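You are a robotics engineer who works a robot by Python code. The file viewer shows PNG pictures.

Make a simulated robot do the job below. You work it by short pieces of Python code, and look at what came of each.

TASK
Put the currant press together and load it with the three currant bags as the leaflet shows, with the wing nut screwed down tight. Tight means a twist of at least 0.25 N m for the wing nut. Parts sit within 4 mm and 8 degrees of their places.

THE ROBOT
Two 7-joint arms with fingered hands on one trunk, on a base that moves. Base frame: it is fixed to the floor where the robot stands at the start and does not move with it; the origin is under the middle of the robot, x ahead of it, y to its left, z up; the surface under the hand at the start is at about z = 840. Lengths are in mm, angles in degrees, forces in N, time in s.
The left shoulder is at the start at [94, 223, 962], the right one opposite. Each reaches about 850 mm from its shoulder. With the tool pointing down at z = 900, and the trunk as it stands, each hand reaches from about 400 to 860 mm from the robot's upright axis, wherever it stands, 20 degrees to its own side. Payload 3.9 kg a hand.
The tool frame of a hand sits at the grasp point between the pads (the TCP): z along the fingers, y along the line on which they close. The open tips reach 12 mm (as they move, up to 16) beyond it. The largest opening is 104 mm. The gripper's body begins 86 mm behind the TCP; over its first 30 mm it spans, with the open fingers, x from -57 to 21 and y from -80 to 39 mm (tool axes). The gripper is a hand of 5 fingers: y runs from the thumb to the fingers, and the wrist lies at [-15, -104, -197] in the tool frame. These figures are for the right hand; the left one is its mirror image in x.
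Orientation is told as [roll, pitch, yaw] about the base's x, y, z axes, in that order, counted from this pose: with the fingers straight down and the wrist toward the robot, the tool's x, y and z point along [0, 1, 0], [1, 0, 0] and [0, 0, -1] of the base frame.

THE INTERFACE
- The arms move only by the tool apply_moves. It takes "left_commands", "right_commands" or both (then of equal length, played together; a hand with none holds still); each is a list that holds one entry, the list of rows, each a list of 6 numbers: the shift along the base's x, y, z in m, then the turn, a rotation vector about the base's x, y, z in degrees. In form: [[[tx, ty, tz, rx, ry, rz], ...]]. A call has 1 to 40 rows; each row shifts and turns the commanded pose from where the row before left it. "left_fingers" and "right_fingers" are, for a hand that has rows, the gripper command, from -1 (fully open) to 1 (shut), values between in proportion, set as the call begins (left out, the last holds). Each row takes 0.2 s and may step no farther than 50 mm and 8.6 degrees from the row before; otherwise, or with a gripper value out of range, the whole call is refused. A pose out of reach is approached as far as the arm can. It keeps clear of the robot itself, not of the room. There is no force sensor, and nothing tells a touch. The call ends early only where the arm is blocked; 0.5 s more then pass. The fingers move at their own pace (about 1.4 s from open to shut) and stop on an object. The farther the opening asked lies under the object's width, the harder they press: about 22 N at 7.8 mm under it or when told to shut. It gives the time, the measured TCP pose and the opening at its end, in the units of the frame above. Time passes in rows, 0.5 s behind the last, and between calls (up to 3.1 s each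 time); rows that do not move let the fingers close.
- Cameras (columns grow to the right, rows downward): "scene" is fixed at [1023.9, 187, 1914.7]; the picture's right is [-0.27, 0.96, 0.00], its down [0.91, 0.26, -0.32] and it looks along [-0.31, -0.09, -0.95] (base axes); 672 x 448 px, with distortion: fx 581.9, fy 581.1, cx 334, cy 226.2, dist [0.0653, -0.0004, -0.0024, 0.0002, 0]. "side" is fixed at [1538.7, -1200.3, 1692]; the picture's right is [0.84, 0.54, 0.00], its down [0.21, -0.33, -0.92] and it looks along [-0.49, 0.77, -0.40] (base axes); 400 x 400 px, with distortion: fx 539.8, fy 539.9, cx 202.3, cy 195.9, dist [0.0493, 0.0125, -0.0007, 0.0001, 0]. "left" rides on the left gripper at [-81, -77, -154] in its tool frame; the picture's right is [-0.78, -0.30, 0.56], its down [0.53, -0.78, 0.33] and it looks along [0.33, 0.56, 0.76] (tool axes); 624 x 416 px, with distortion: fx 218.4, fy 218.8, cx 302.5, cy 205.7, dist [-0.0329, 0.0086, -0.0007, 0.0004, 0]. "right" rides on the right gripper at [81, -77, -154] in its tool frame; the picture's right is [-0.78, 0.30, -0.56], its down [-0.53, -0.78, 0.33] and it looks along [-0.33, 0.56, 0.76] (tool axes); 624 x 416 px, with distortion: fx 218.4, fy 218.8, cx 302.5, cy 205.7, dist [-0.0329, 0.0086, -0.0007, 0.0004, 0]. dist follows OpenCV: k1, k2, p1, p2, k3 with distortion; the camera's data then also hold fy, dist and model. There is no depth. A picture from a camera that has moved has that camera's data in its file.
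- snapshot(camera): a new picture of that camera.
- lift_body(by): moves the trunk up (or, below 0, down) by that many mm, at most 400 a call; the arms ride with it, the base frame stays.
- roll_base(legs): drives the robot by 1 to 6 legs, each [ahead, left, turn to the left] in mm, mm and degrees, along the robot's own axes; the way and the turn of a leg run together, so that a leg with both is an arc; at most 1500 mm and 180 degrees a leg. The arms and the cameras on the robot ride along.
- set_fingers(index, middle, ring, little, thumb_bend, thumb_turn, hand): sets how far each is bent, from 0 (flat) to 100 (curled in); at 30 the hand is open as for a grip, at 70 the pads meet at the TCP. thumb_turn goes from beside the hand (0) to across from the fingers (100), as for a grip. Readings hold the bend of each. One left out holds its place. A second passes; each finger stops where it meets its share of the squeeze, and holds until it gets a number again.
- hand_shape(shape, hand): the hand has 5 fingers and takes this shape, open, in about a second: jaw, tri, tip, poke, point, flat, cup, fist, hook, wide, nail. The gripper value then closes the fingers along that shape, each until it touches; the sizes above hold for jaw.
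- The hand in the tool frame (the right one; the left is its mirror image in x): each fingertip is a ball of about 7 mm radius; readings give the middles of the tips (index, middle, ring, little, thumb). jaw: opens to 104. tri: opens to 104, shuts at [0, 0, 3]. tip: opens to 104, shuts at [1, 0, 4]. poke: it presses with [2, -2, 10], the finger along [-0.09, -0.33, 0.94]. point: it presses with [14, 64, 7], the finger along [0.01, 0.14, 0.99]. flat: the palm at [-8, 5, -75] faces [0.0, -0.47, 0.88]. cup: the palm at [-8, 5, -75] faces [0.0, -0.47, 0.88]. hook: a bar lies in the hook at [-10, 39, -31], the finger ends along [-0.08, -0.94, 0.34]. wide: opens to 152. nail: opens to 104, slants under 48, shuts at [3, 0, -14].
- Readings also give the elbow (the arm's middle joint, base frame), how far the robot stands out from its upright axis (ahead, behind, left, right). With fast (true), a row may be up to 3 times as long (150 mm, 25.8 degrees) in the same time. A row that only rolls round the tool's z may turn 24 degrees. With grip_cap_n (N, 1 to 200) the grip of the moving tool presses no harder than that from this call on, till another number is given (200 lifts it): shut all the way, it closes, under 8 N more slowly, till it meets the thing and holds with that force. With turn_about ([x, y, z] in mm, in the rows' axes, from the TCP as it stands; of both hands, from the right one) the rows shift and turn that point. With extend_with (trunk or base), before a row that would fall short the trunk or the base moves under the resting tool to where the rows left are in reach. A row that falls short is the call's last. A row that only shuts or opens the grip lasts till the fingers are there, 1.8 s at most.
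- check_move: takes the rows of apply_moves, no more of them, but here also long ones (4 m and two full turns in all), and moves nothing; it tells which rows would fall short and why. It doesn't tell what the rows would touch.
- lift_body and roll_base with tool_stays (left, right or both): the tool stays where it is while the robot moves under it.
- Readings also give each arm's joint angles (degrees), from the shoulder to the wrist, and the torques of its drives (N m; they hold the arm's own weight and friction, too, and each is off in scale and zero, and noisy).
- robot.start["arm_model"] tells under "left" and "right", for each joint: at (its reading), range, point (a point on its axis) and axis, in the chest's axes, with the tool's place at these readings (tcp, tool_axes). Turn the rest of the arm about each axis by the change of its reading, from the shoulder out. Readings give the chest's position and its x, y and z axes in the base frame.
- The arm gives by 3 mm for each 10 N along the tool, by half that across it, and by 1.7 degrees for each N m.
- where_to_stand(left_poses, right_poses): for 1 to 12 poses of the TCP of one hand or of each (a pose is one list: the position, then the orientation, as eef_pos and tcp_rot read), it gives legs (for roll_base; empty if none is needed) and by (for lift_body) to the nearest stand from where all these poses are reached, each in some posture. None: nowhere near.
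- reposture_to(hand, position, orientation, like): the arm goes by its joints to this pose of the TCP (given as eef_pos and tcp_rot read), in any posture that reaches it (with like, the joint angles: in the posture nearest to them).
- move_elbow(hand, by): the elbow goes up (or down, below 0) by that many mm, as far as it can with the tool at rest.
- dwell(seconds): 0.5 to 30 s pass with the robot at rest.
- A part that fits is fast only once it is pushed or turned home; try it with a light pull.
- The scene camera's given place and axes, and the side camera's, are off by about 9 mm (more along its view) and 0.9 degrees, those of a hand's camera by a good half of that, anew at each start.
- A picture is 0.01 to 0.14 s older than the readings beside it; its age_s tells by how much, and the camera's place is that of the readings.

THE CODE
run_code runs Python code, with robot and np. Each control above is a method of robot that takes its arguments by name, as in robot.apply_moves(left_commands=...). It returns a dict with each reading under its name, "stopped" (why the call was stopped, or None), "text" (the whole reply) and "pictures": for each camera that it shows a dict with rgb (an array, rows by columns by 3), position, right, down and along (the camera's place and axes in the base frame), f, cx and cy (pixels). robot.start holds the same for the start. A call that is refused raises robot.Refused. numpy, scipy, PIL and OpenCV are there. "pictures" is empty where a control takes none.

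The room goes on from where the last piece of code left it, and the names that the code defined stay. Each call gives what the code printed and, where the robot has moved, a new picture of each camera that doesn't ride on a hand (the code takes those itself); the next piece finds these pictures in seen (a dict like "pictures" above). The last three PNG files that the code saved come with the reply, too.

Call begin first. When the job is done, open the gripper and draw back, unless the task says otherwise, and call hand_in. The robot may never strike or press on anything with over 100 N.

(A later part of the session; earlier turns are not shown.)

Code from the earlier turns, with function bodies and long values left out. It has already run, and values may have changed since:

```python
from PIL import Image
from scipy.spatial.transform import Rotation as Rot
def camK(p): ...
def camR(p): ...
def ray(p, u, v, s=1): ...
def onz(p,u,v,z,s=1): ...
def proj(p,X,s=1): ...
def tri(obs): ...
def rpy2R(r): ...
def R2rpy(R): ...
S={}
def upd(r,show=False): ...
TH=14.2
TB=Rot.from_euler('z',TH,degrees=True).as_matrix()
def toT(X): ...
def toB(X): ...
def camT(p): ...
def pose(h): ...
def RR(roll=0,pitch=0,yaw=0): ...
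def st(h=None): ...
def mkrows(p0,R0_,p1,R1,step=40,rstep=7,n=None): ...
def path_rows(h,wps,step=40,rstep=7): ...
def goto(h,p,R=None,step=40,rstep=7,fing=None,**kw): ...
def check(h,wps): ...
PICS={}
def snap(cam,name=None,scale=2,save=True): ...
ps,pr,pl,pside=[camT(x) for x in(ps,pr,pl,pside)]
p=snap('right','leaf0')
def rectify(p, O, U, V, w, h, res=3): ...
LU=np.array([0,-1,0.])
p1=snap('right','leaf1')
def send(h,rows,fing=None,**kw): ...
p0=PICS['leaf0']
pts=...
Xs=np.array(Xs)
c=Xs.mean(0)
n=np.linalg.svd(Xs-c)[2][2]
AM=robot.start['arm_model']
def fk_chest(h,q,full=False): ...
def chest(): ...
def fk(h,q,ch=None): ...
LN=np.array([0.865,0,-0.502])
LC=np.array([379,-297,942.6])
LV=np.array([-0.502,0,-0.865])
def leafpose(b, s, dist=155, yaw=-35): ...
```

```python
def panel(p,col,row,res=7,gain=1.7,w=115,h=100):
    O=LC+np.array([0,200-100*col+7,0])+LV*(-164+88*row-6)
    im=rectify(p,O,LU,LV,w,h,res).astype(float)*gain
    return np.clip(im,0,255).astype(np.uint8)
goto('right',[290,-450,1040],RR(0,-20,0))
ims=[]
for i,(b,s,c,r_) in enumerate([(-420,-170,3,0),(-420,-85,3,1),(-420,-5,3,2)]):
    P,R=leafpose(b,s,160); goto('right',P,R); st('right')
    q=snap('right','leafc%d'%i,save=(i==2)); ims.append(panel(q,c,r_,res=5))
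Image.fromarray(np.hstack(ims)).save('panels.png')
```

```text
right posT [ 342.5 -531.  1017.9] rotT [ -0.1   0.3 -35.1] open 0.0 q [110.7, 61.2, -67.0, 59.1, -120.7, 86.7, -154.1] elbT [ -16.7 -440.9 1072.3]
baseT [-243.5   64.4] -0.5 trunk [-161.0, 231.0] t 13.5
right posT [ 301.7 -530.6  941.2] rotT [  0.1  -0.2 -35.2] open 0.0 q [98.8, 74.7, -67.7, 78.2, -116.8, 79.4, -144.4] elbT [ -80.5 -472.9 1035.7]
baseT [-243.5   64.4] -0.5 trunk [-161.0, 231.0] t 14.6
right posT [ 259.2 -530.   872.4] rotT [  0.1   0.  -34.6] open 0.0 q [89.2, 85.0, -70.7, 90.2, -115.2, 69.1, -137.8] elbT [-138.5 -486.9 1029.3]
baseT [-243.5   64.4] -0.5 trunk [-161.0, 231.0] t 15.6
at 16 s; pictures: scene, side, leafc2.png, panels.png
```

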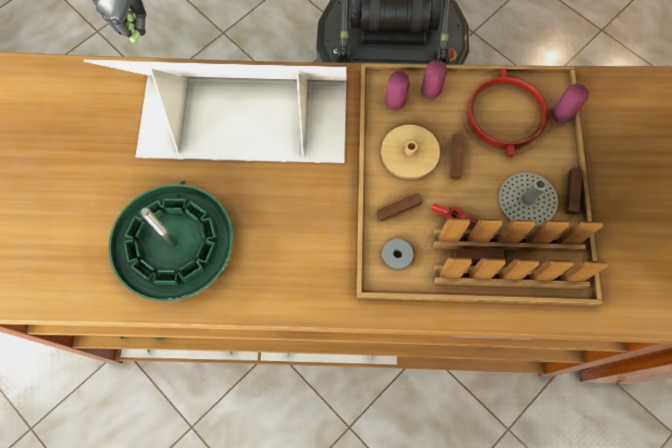

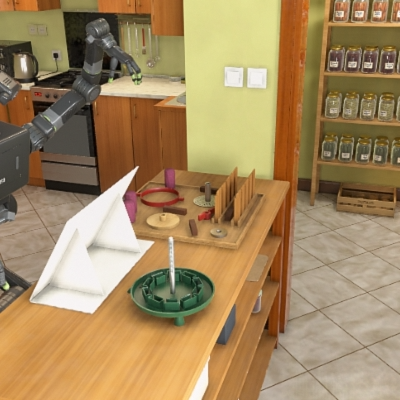

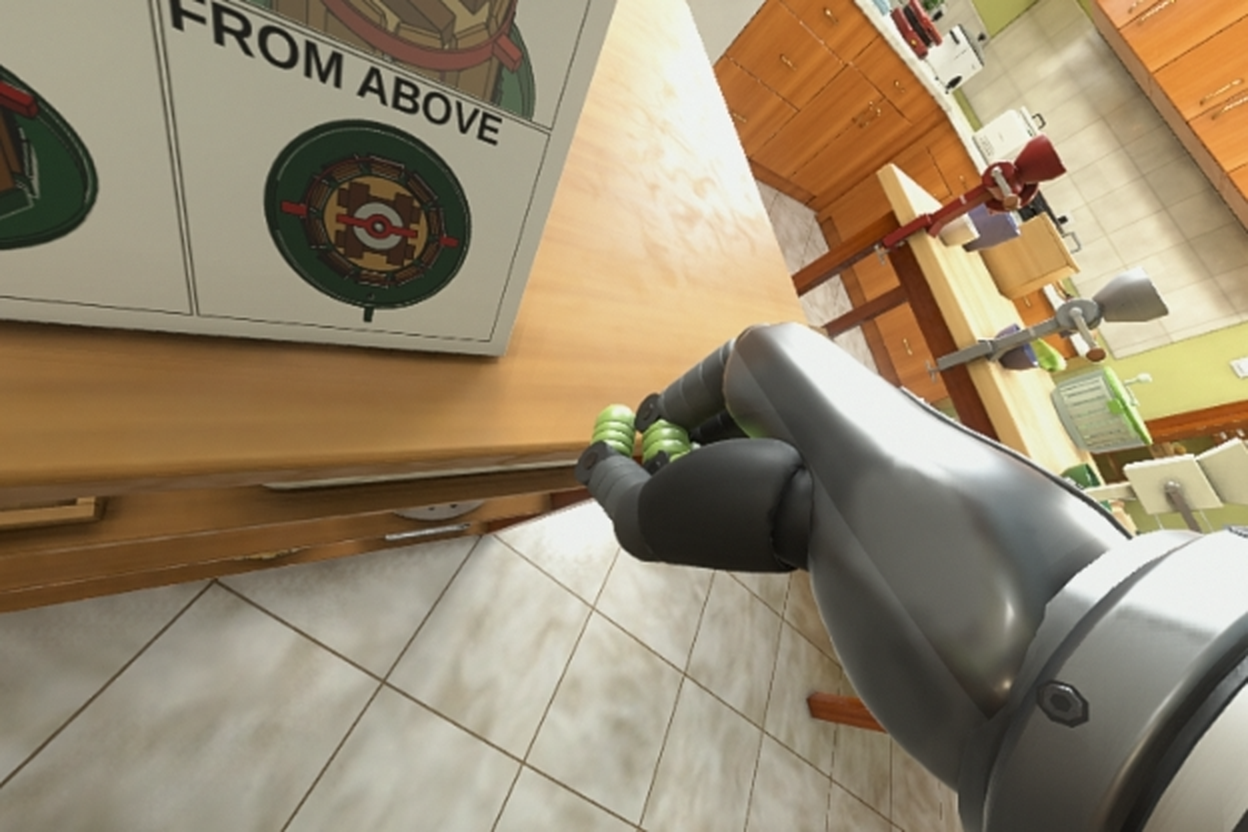

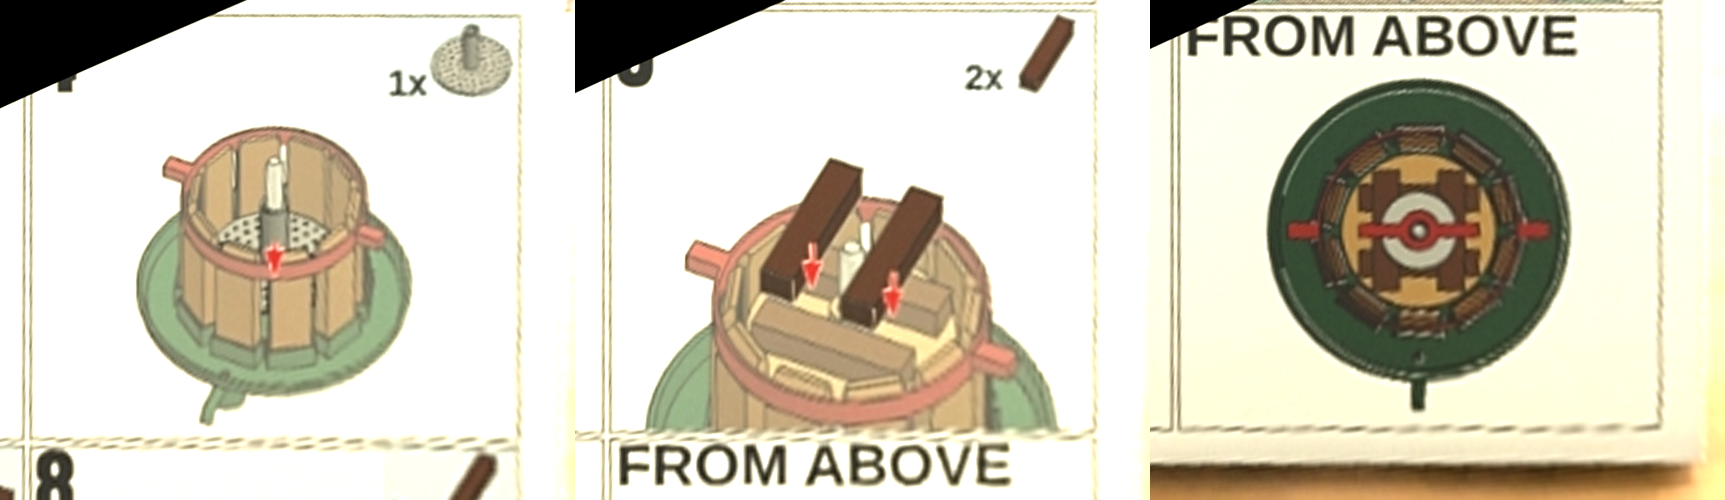

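```python
P={}
seq=[(-320,-10,2,2),(-220,-10,1,2),(-120,-10,0,2),(-120,-90,0,1),(-220,-90,1,1),(-320,-90,2,1),(-320,-175,2,0),(-220,-175,1,0),(-120,-175,0,0)]
for b,s,c,r_ in seq:
    Pp,R=leafpose(b,s,160); goto('right',Pp,R)
    q=snap('right','leaf_%d%d'%(c,r_),save=False); P[(c,r_)]=q
st('right')
for r_ in range(3):
    Image.fromarray(np.hstack([panel(P[(c,r_)],c,r_,res=5,gain=1.35) for c in range(3)])).save('row%d.png'%r_)
```

```text
right posT [ 347.  -230.8 1019.6] rotT [ -0.   -0.1 -34.9] open 0.0 q [112.5, 44.1, -73.4, 90.5, -119.3, 105.9, -109.6] elbT [  57.6 -380.8 1090.1]
baseT [-243.5   64.4] -0.5 trunk [-161.0, 231.0] t 26.4
at 26 s; pictures: scene, side, row0.png, row1.png, row2.png
```

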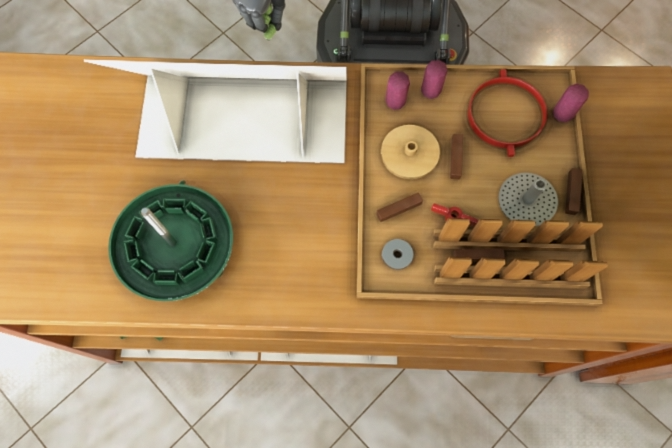

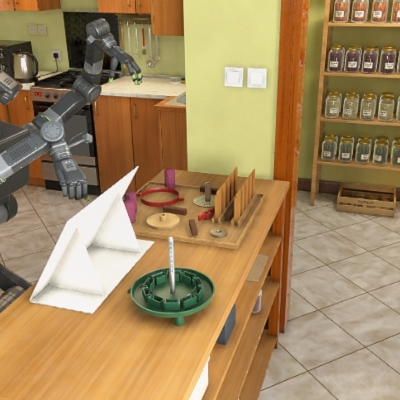

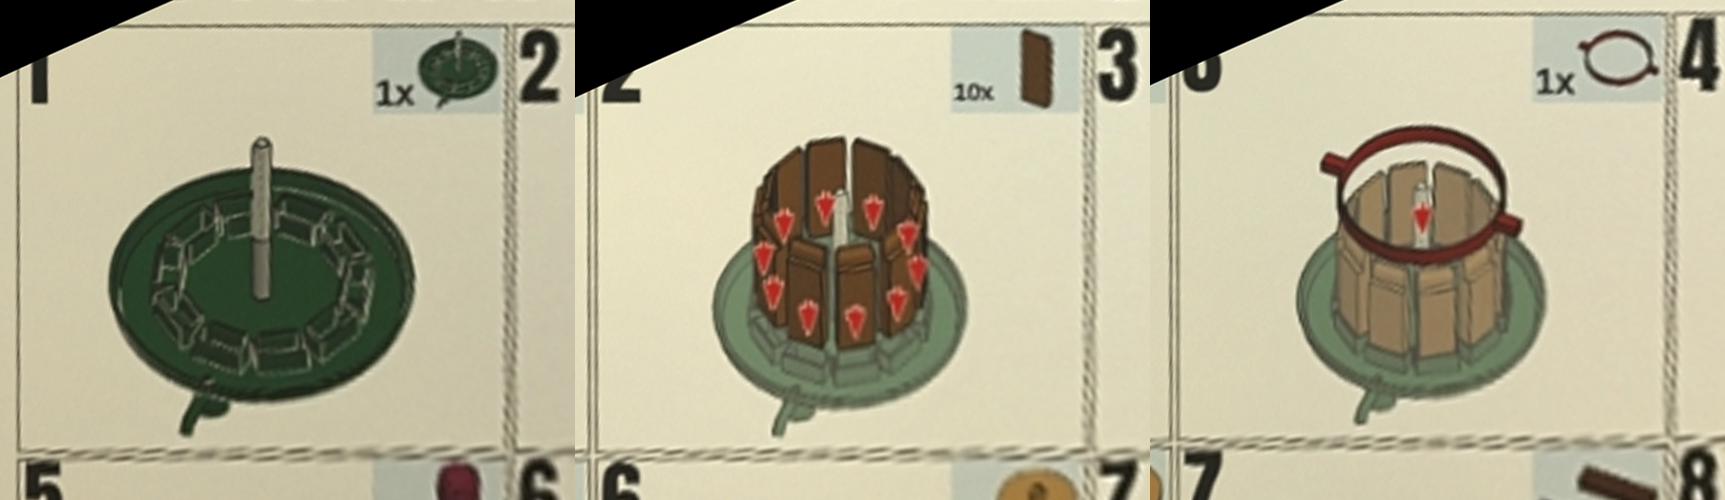

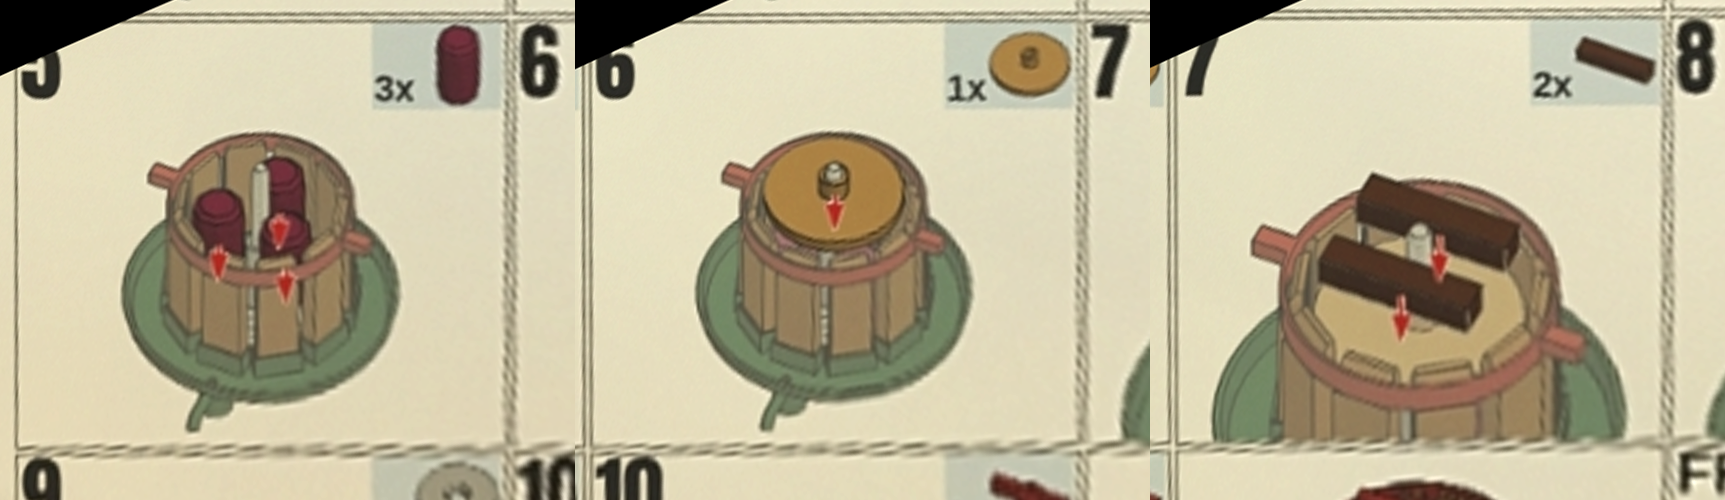

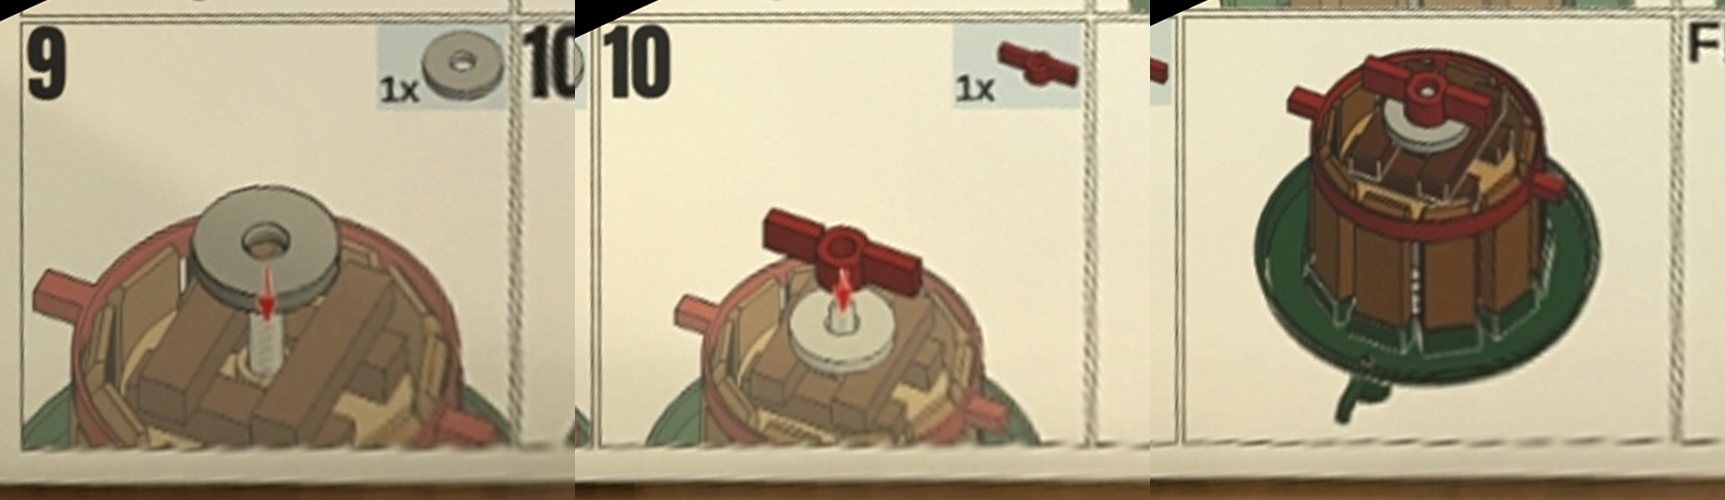

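```python
def panelz(p,col,row,x0,y0,w,h,res=12,gain=1.4,gam=0.8):
    O=LC+np.array([0,200-100*col+7-x0,0])+LV*(-164+88*row-6+y0)
    im=rectify(p,O,LU,LV,w,h,res).astype(float)/255
    return np.clip((im**gam)*gain*255,0,255).astype(np.uint8)
Image.fromarray(np.hstack([panelz(P[(1,0)],1,0,22,20,65,70),panelz(P[(2,0)],2,0,22,20,65,70)])).save('z1.png')
Image.fromarray(np.hstack([panelz(P[(0,1)],0,1,20,20,65,70),panelz(PICS['leafc2'],3,2,20,14,68,70)])).save('z2.png')
Image.fromarray(np.hstack([panelz(P[(2,2)],2,2,18,5,75,82,res=10),panelz(P[(0,0)],0,0,15,10,75,82,res=10)])).save('z3.png')
```

```text
at 26 s; pictures: z1.png, z2.png, z3.png
```

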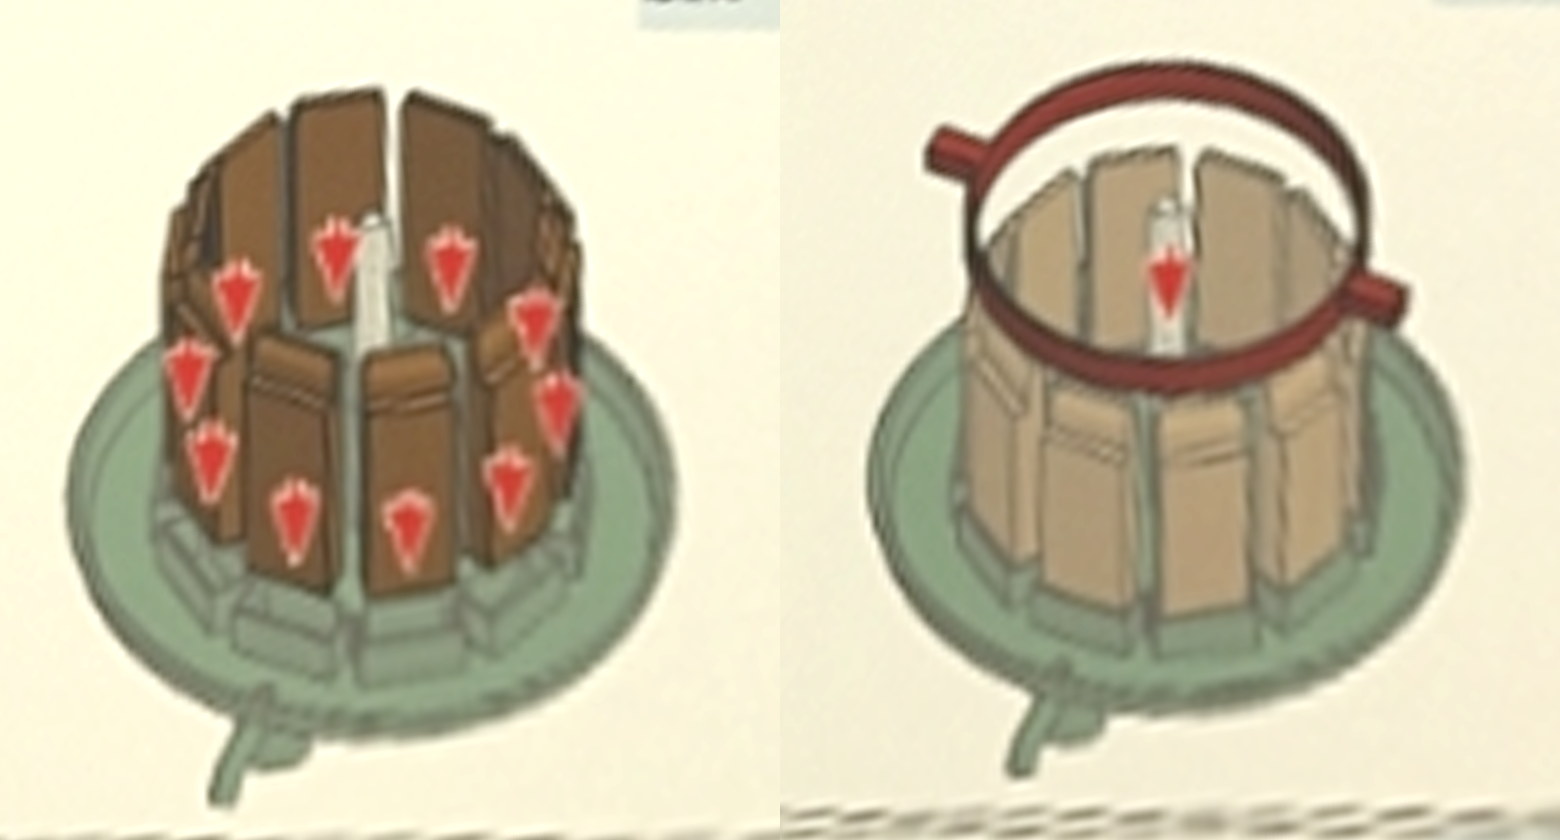

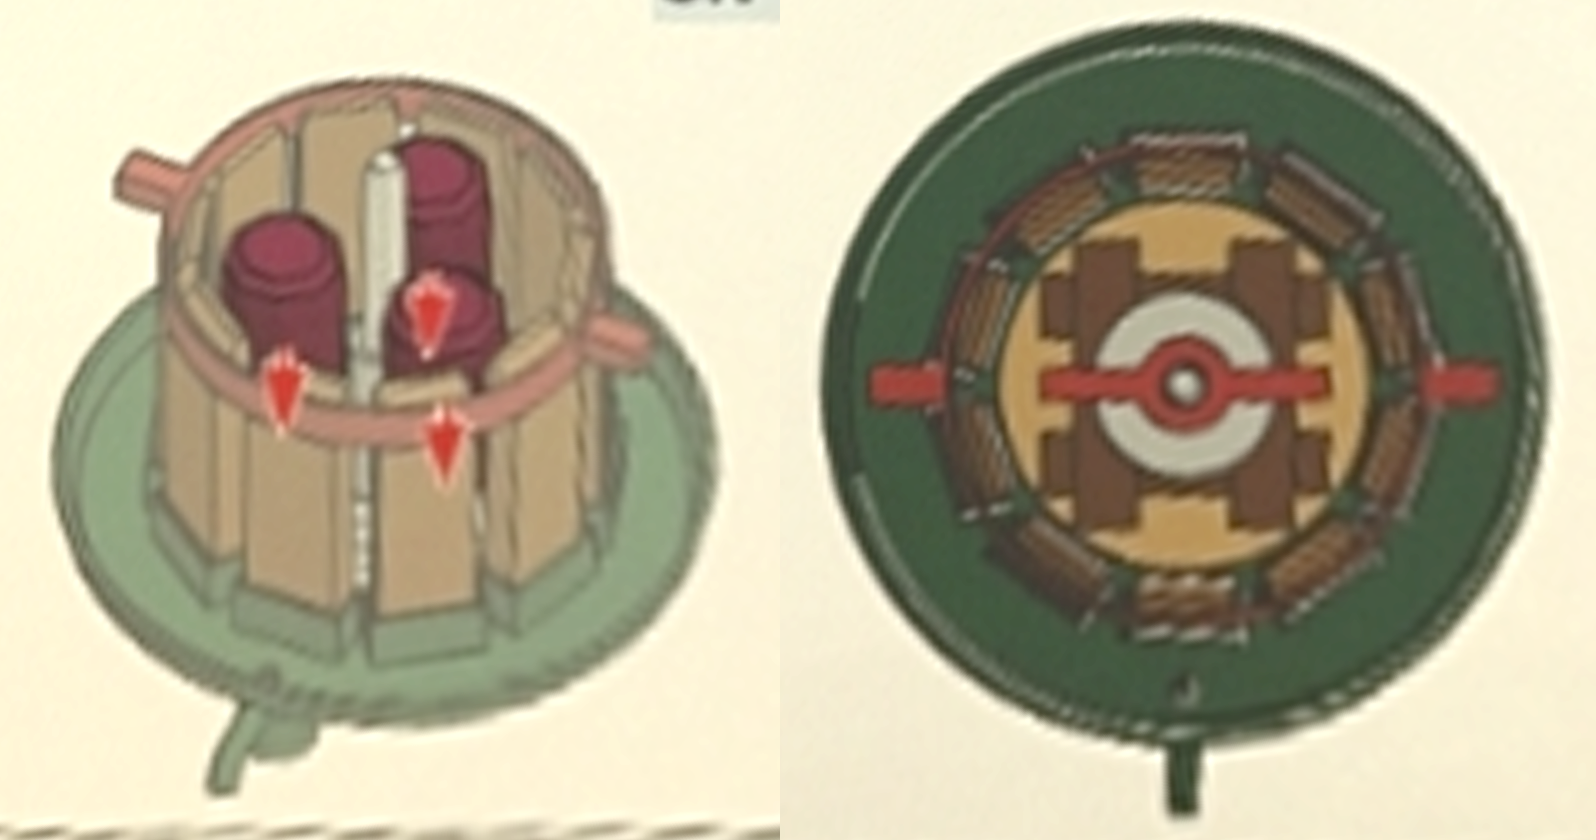

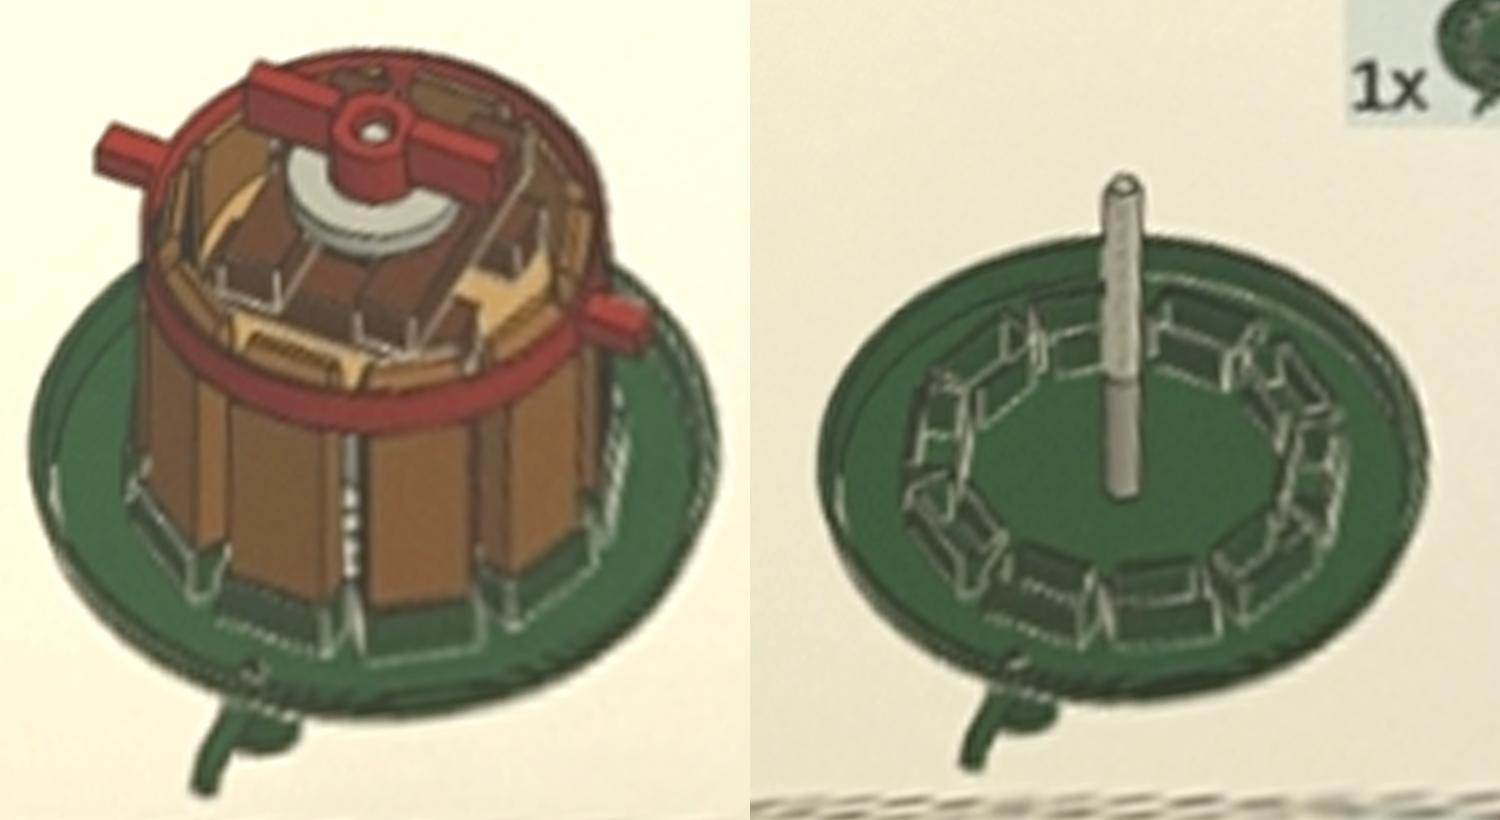

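```python
send('right',path_rows('right',[([300,-250,1150],RR(0,0,-35)),([250,-330,1250],RR(0,-25,-60))]))
st('right')
q=snap('right','look0')
goto('right',[150,-480,1250],RR(0,-25,-85))
st('right')
q=snap('right','look1')
```

```text
right posT [ 251.3 -327.3 1250.3] rotT [  0.  -24.7 -59.8] open 0.0 q [160.0, 42.3, -108.6, 87.3, -116.3, 115.3, -105.4] elbT [ -48.1 -368.3 1248.1]
baseT [-243.5   64.4] -0.5 trunk [-161.0, 231.0] t 29.2
right posT [ 217.1 -379.9 1250.7] rotT [ -0.3 -25.  -68.2] open 0.0 q [168.9, 45.4, -120.7, 88.9, -114.4, 115.6, -103.8] elbT [ -83.4 -385.2 1252.6]
baseT [-243.5   64.4] -0.5 trunk [-161.0, 231.0] t 30.7
at 31 s; pictures: scene, side, look0.png, look1.png
```

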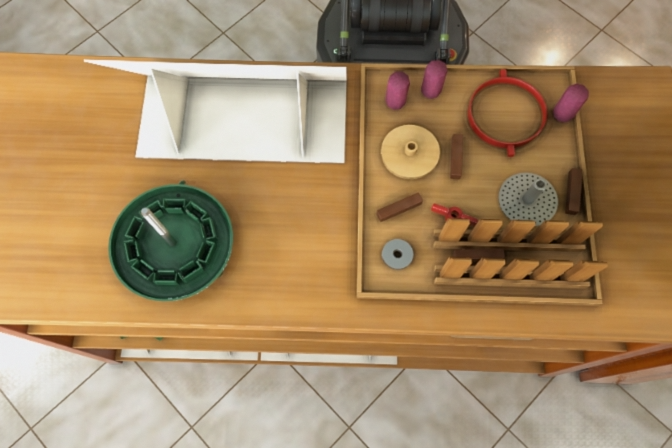

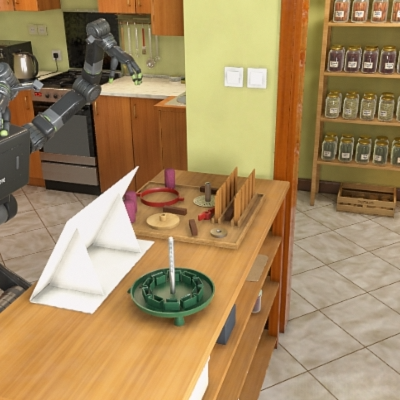

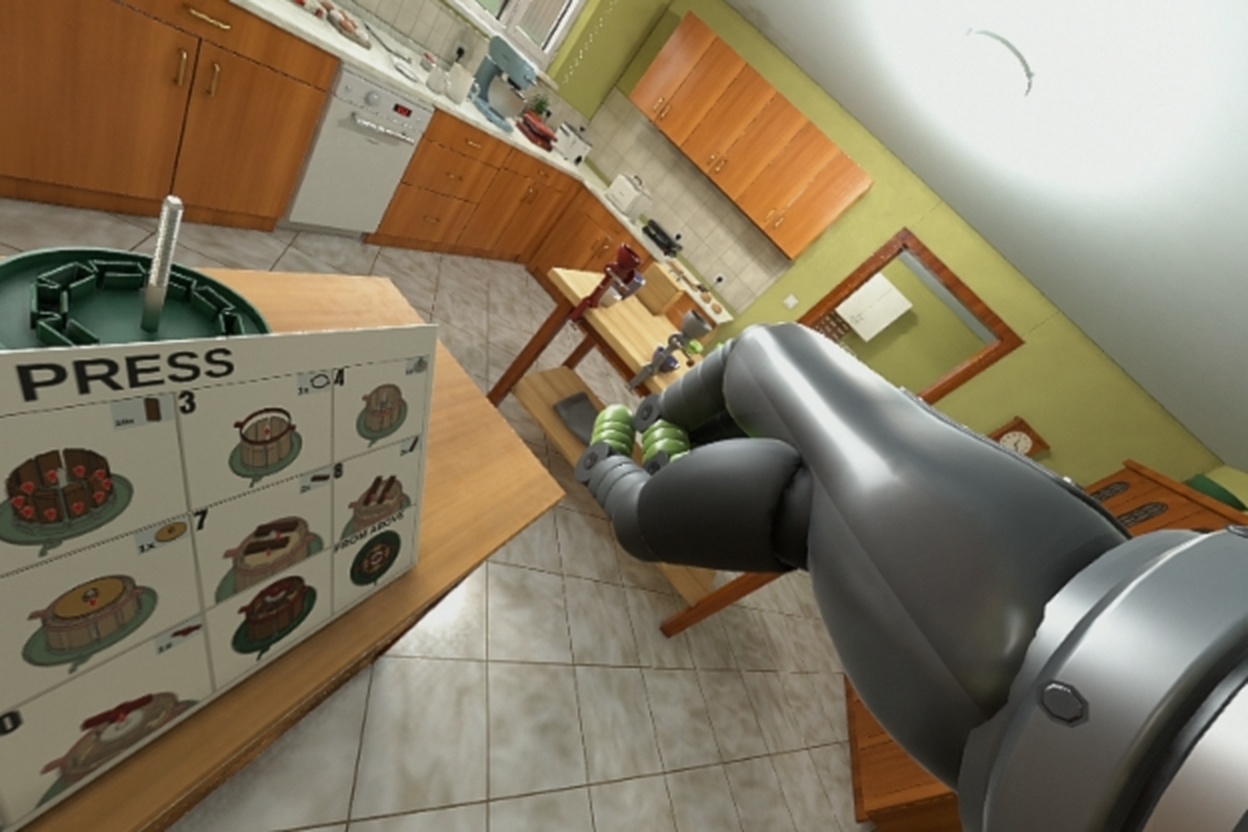

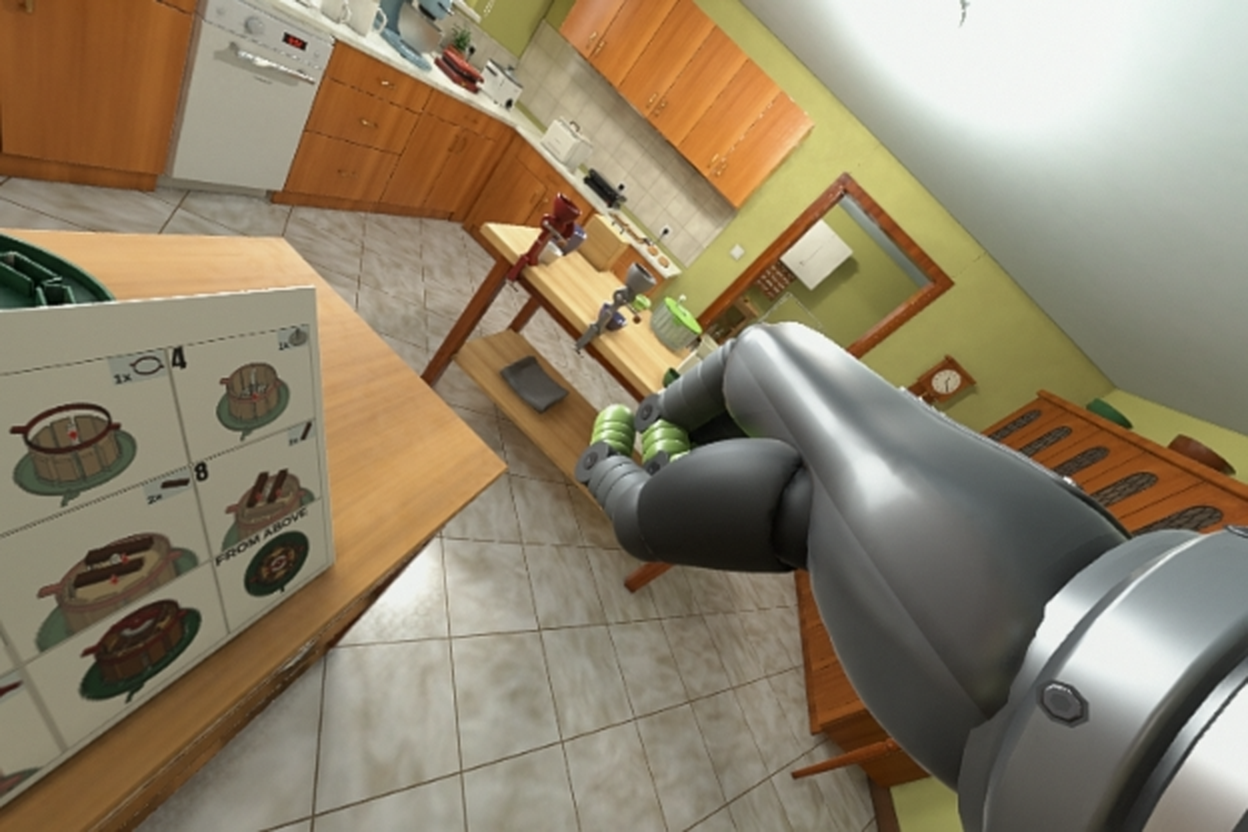

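```python
l0,l1=PICS['look0'],PICS['look1']
print('table end near',onz(l0,564,494,840,2),onz(l1,506,465,840,2))
print('table end far',onz(l0,388,279,840,2),onz(l1,284,238,840,2))
print('t2 leg near',onz(l0,667,635,0,2),onz(l1,631,590,0,2))
print('t2 leg far',onz(l0,490,408,0,2),onz(l1,424,388,0,2))
print('t2 top corner',tri([(l0,549,270,2),(l1,483,225,2)]),onz(l1,483,225,850,2))
for u,v in[(0,195),(275,230),(370,243),(525,264)]: print('cab',onz(l0,u,v,0,2))
for u,v in[(812,733),(795,775),(800,580)]: print('dresser',onz(l1,u,v,0,2))
for u,v in[(480,212),(160,62),(510,180),(710,298)]: print('door/cab',onz(pr,u,v,0,2))
for u,v in[(595,342),(685,228),(665,185),(830,5)]: print('door/cab L',onz(pl,u,v,0,2))
for u,v in[(1165,762),(1085,750),(240,725)]: print('post',onz(ps,u,v,0,2))
for u,v in[(640,90),(935,90),(700,10),(880,10)]: print('robot base',onz(camT(dict(seen['scene'],dist=ps['dist'])),u,v,150,2))
```

```text
table end near [ 289.1 -822.   840. ] [ 292.3 -824.1  840. ]
table end far [ 855.3 -823.2  840. ] [ 861.2 -829.7  840. ]
t2 leg near [ -447.3 -1798.6     0. ] [ -443.4 -1789.7     0. ]
t2 leg far [  913.7 -1859.3     0. ] [  887.7 -1769.7     0. ]
t2 top corner (array([ 1171.4, -1998.1,   674. ]), [2.2, 2.2]) [  934.4 -1545.9   850. ]
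cab [2118.  -680.8    0. ]
cab [ 2129.3 -1463.7     0. ]
cab [ 2122.7 -1959.2     0. ]
cab [ 2111.5 -3450.9     0. ]
dresser [-1689.1 -1975.6     0. ]
dresser [-1533.7 -1672.9     0. ]
dresser [-1737.3 -3204.6     0. ]
door/cab [1874.7 -257.6    0. ]
door/cab [1773.7  669.9    0. ]
door/cab [2130.3 -327.     0. ]
door/cab [ 2169.7 -1500.2     0. ]
door/cab L [1833.4  370.6    0. ]
door/cab L [1900.5 -246.5    0. ]
door/cab L [2202.3 -366.     0. ]
door/cab L [ 2176.2 -1354.3     0. ]
post [882.1 706.5   0. ]
post [868.4 584.7   0. ]
post [ 866.5 -757.5    0. ]
robot base [-239.7 -155.4  150. ]
robot base [-251.2  366.5  150. ]
robot base [-411.4  -52.3  150. ]
robot base [-418.2  273.6  150. ]
at 31 s; pictures: none, as the robot has not moved
```

```python
def goto(h,p,R=None,step=40,rstep=7,fing=None,tol=6,**kw):
    if R is None: R=pose(h)[1]
    r=send(h,path_rows(h,[(p,R)],step,rstep),fing,**kw)
    p1,R1=pose(h); e=np.linalg.norm(p1-p); er=np.degrees(Rot.from_matrix(R1@R.T).magnitude())
    if e>tol or er>3: print('SHORT',h,'err',p1-np.array(p),round(er,1),'q',S[h+'_joint angles'])
    return r
goto('right',[250,-200,1200],RR(0,-25,0))
r=upd(robot.lift_body(by=200))
st(); print(S['stands out'],S['chest position'],S['chest axes'])
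print(r['text'][-300:])
```

```text
left posT [ 192.3  431.9 1455.1] rotT [-0.2 -0.2 -0.4] open 103.6 q [127.5, 48.4, -62.8, 69.0, 79.8, -115.1, 18.5] elbT [ -48.5  516.8 1391.4]
right posT [ 249.8 -200.6 1399.4] rotT [  0.1 -24.8  -0.1] open 0.0 q [116.5, 53.7, -66.8, 102.4, -110.9, 87.8, -135.3] elbT [ -52.4 -414.5 1343.8]
baseT [-243.4   64.4] -0.5 trunk [-361.0, 31.0] t 36.1
[515.0, 328.0, 531.0, 552.0] [-279.1, -5.4, 1245.0] [[0.9712, 0.2381, -0.0059], [-0.2381, 0.9712, -0.0003], [0.0057, 0.0017, 1.0]]
 -0.02]
right_elbow: [50.9, -414.7, 1343.8]
trunk travel left (down, up): [-361.0, 31.0]
robot x, y, heading: [-251.8, 2.7, 13.7]
stands out: [515.0, 328.0, 531.0, 552.0]
chest position: [-279.1, -5.4, 1245.0]
chest axes: [[0.9712, 0.2381, -0.0059], [-0.2381, 0.9712, -0.0003], [0.0057, 0.0017, 1.0]]
at 36 s; pictures: scene, side
```

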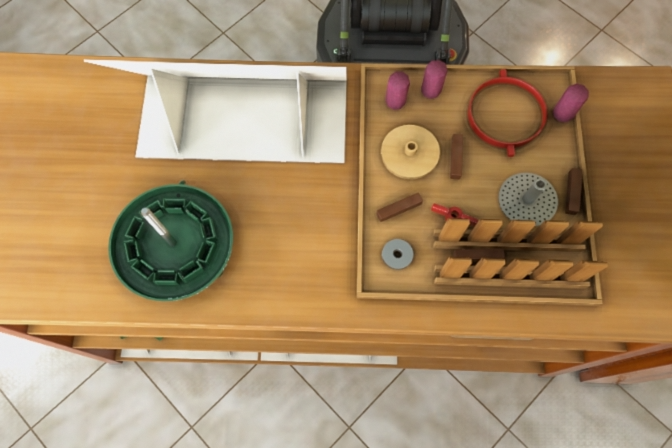

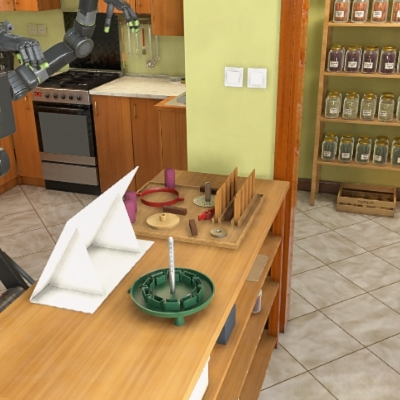

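```python
goto('right',[230,-136,1280],RR(0,-25,0))
goto('left',[230,264,1280],RR(0,-25,0))
st(); print(S['stands out'])
def basepose():
    b=S['robot x, y, heading']; p=toT([b[0],b[1],0]); return np.array([p[0],p[1],b[2]-TH])
def drive(a,b,h=None,**kw):
    p=basepose(); d=np.array([a,b])-p[:2]; c,s=np.cos(np.radians(p[2])),np.sin(np.radians(p[2]))
    legs=[]
    if np.linalg.norm(d)>1: legs.append([float(c*d[0]+s*d[1]),float(-s*d[0]+c*d[1]),0.])
    if h is not None:
        dh=(h-p[2]+180)%360-180
        if abs(dh)>0.3: legs.append([0.,0.,float(dh)])
    if legs: upd(robot.roll_base(legs=legs,**kw))
    print('base',basepose())
drive(-243,-850,0)
q=snap('left','lookL2'); q=snap('right','lookR2')
```

```text
left posT [ 226.8  264.4 1282.5] rotT [  0.  -24.7  -0. ] open 103.6 q [108.2, 56.5, -73.8, 124.3, 58.9, -85.9, 65.7] elbT [ -44.   548.5 1312.6]
right posT [ 230.  -137.3 1282. ] rotT [  0.1 -24.9  -0.1] open 0.0 q [105.8, 54.7, -71.6, 123.6, -122.4, 86.6, -114.7] elbT [ -42.  -416.  1305.8]
baseT [-243.5   64.4] -0.5 trunk [-361.0, 31.0] t 40.3
[536.0, 327.0, 554.0, 549.0]
base [-244.  -852.6    0.2]
at 46 s; pictures: scene, side, lookL2.png, lookR2.png
```

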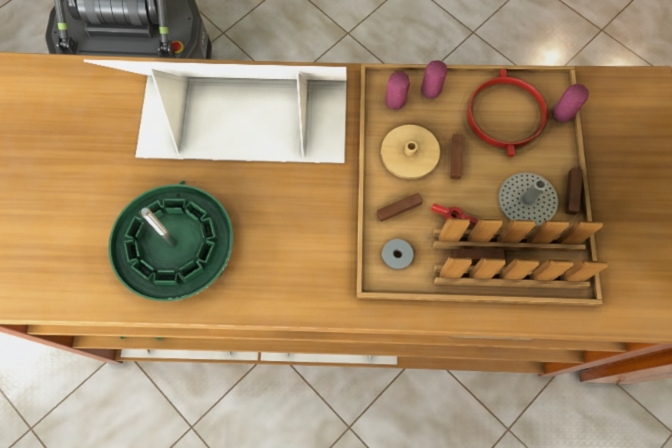

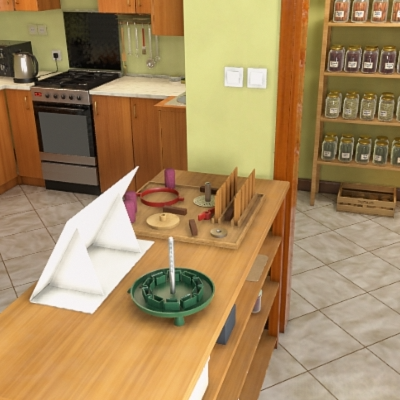

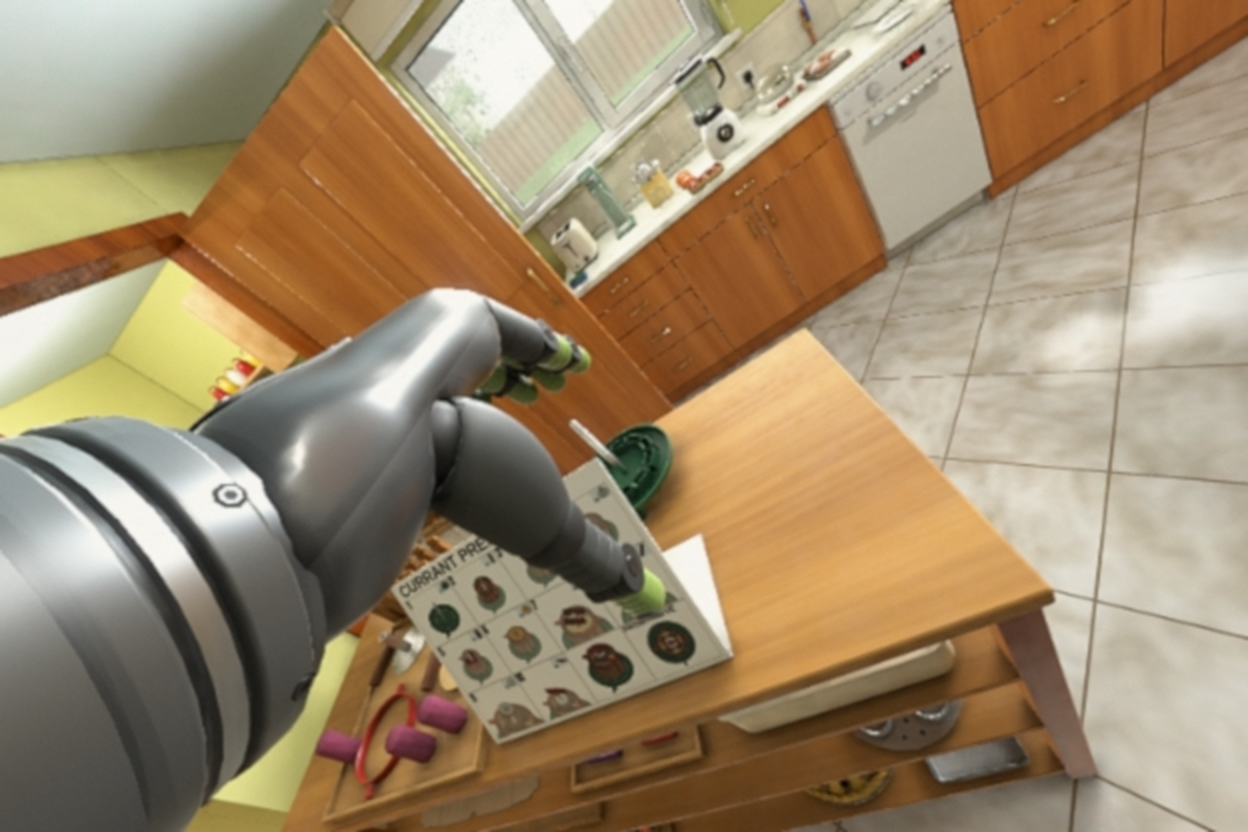

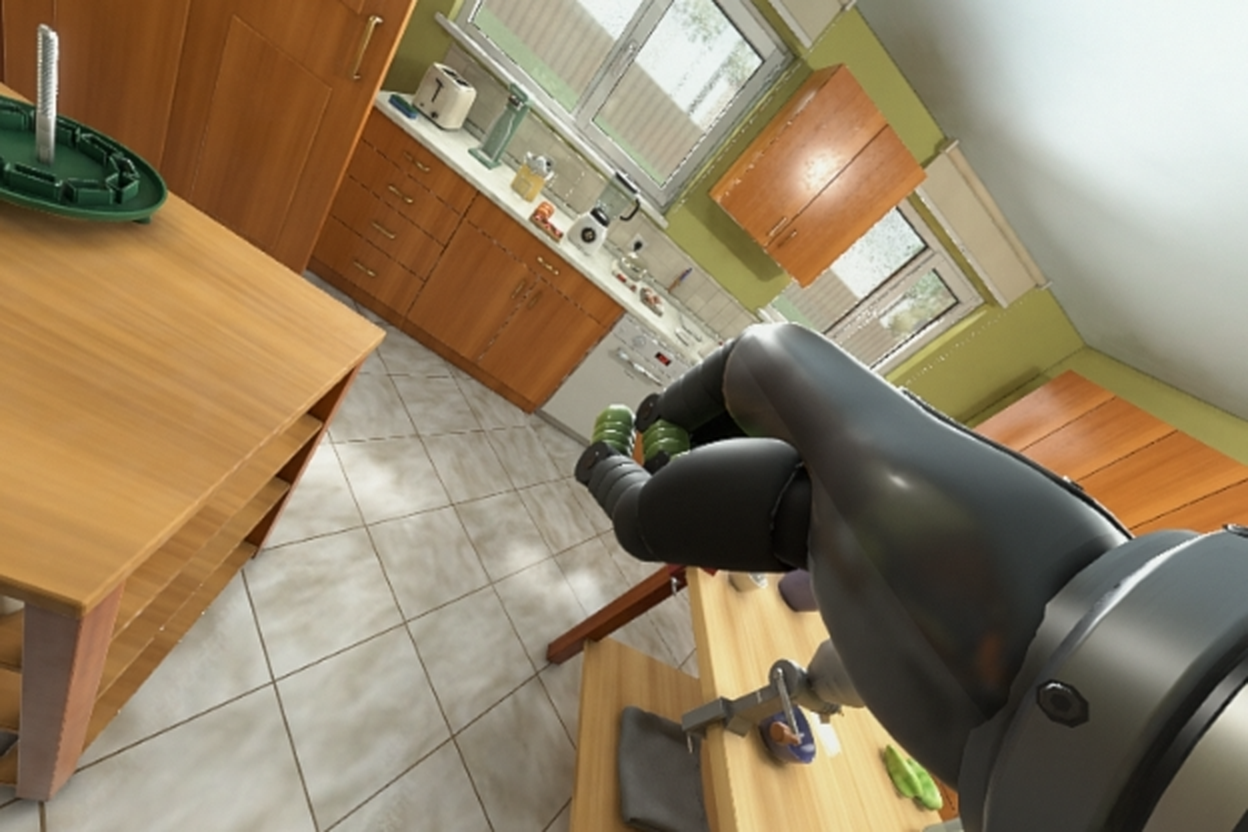

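```python
r2=PICS['lookR2']; L2=PICS['lookL2']
print('corner',onz(r2,85,605,840,2),onz(r2,386,333,840,2),onz(L2,1053,590,840,2),onz(L2,805,328,840,2))
print('leg',onz(r2,550,660,0,2))
print('clamp screw',tri([(r2,690,742,2),(l1,580,347,2),(l0,634,386,2)]))
print('crank',tri([(r2,778,733,2),(l1,637,318,2)]))
print('hopper',tri([(l0,697,322,2),(l1,641,278,2),(PICS['leafc2'],1135,295,2)]))
print('red hopper',tri([(l0,628,256,2),(l1,567,207,2),(PICS['leafc2'],1042,157,2)]))
print('t2 corner',tri([(l0,549,270,2),(l1,483,225,2),(PICS['leafc2'],888,165,2)]))
print('door edge',onz(r2,303,272,0,2))
```

```text
corner [ 291.3 -829.5  840. ] [ 863.  -828.6  840. ] [ 311.3 -827.9  840. ] [ 894.3 -828.   840. ]
leg [  889.9 -1801.8     0. ]
clamp screw (array([  458.5, -1723.5,   710.8]), [12.7, 5.8, 8.0])
crank (array([  370.8, -1621.6,   969.5]), [0.8, 0.8])
hopper (array([  469.4, -1744.4,  1048.4]), [4.6, 5.5, 2.3])
red hopper (array([  819.1, -1733.4,  1037.8]), [3.0, 4.8, 1.9])
t2 corner (array([  998.2, -1665.1,   801.8]), [6.3, 2.3, 4.4])
door edge [2080.8 -170.     0. ]
at 46 s; pictures: none, as the robot has not moved
```

```python
drive(-243,-1200,0)
drive(500,-1200,0)
q=snap('left','lookL3'); q=snap('right','lookR3')
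```

```text
base [ -235.8 -1193.5     0.6]
base [  489.5 -1202.      0.2]
at 53 s; pictures: scene, side, lookL3.png, lookR3.png
```

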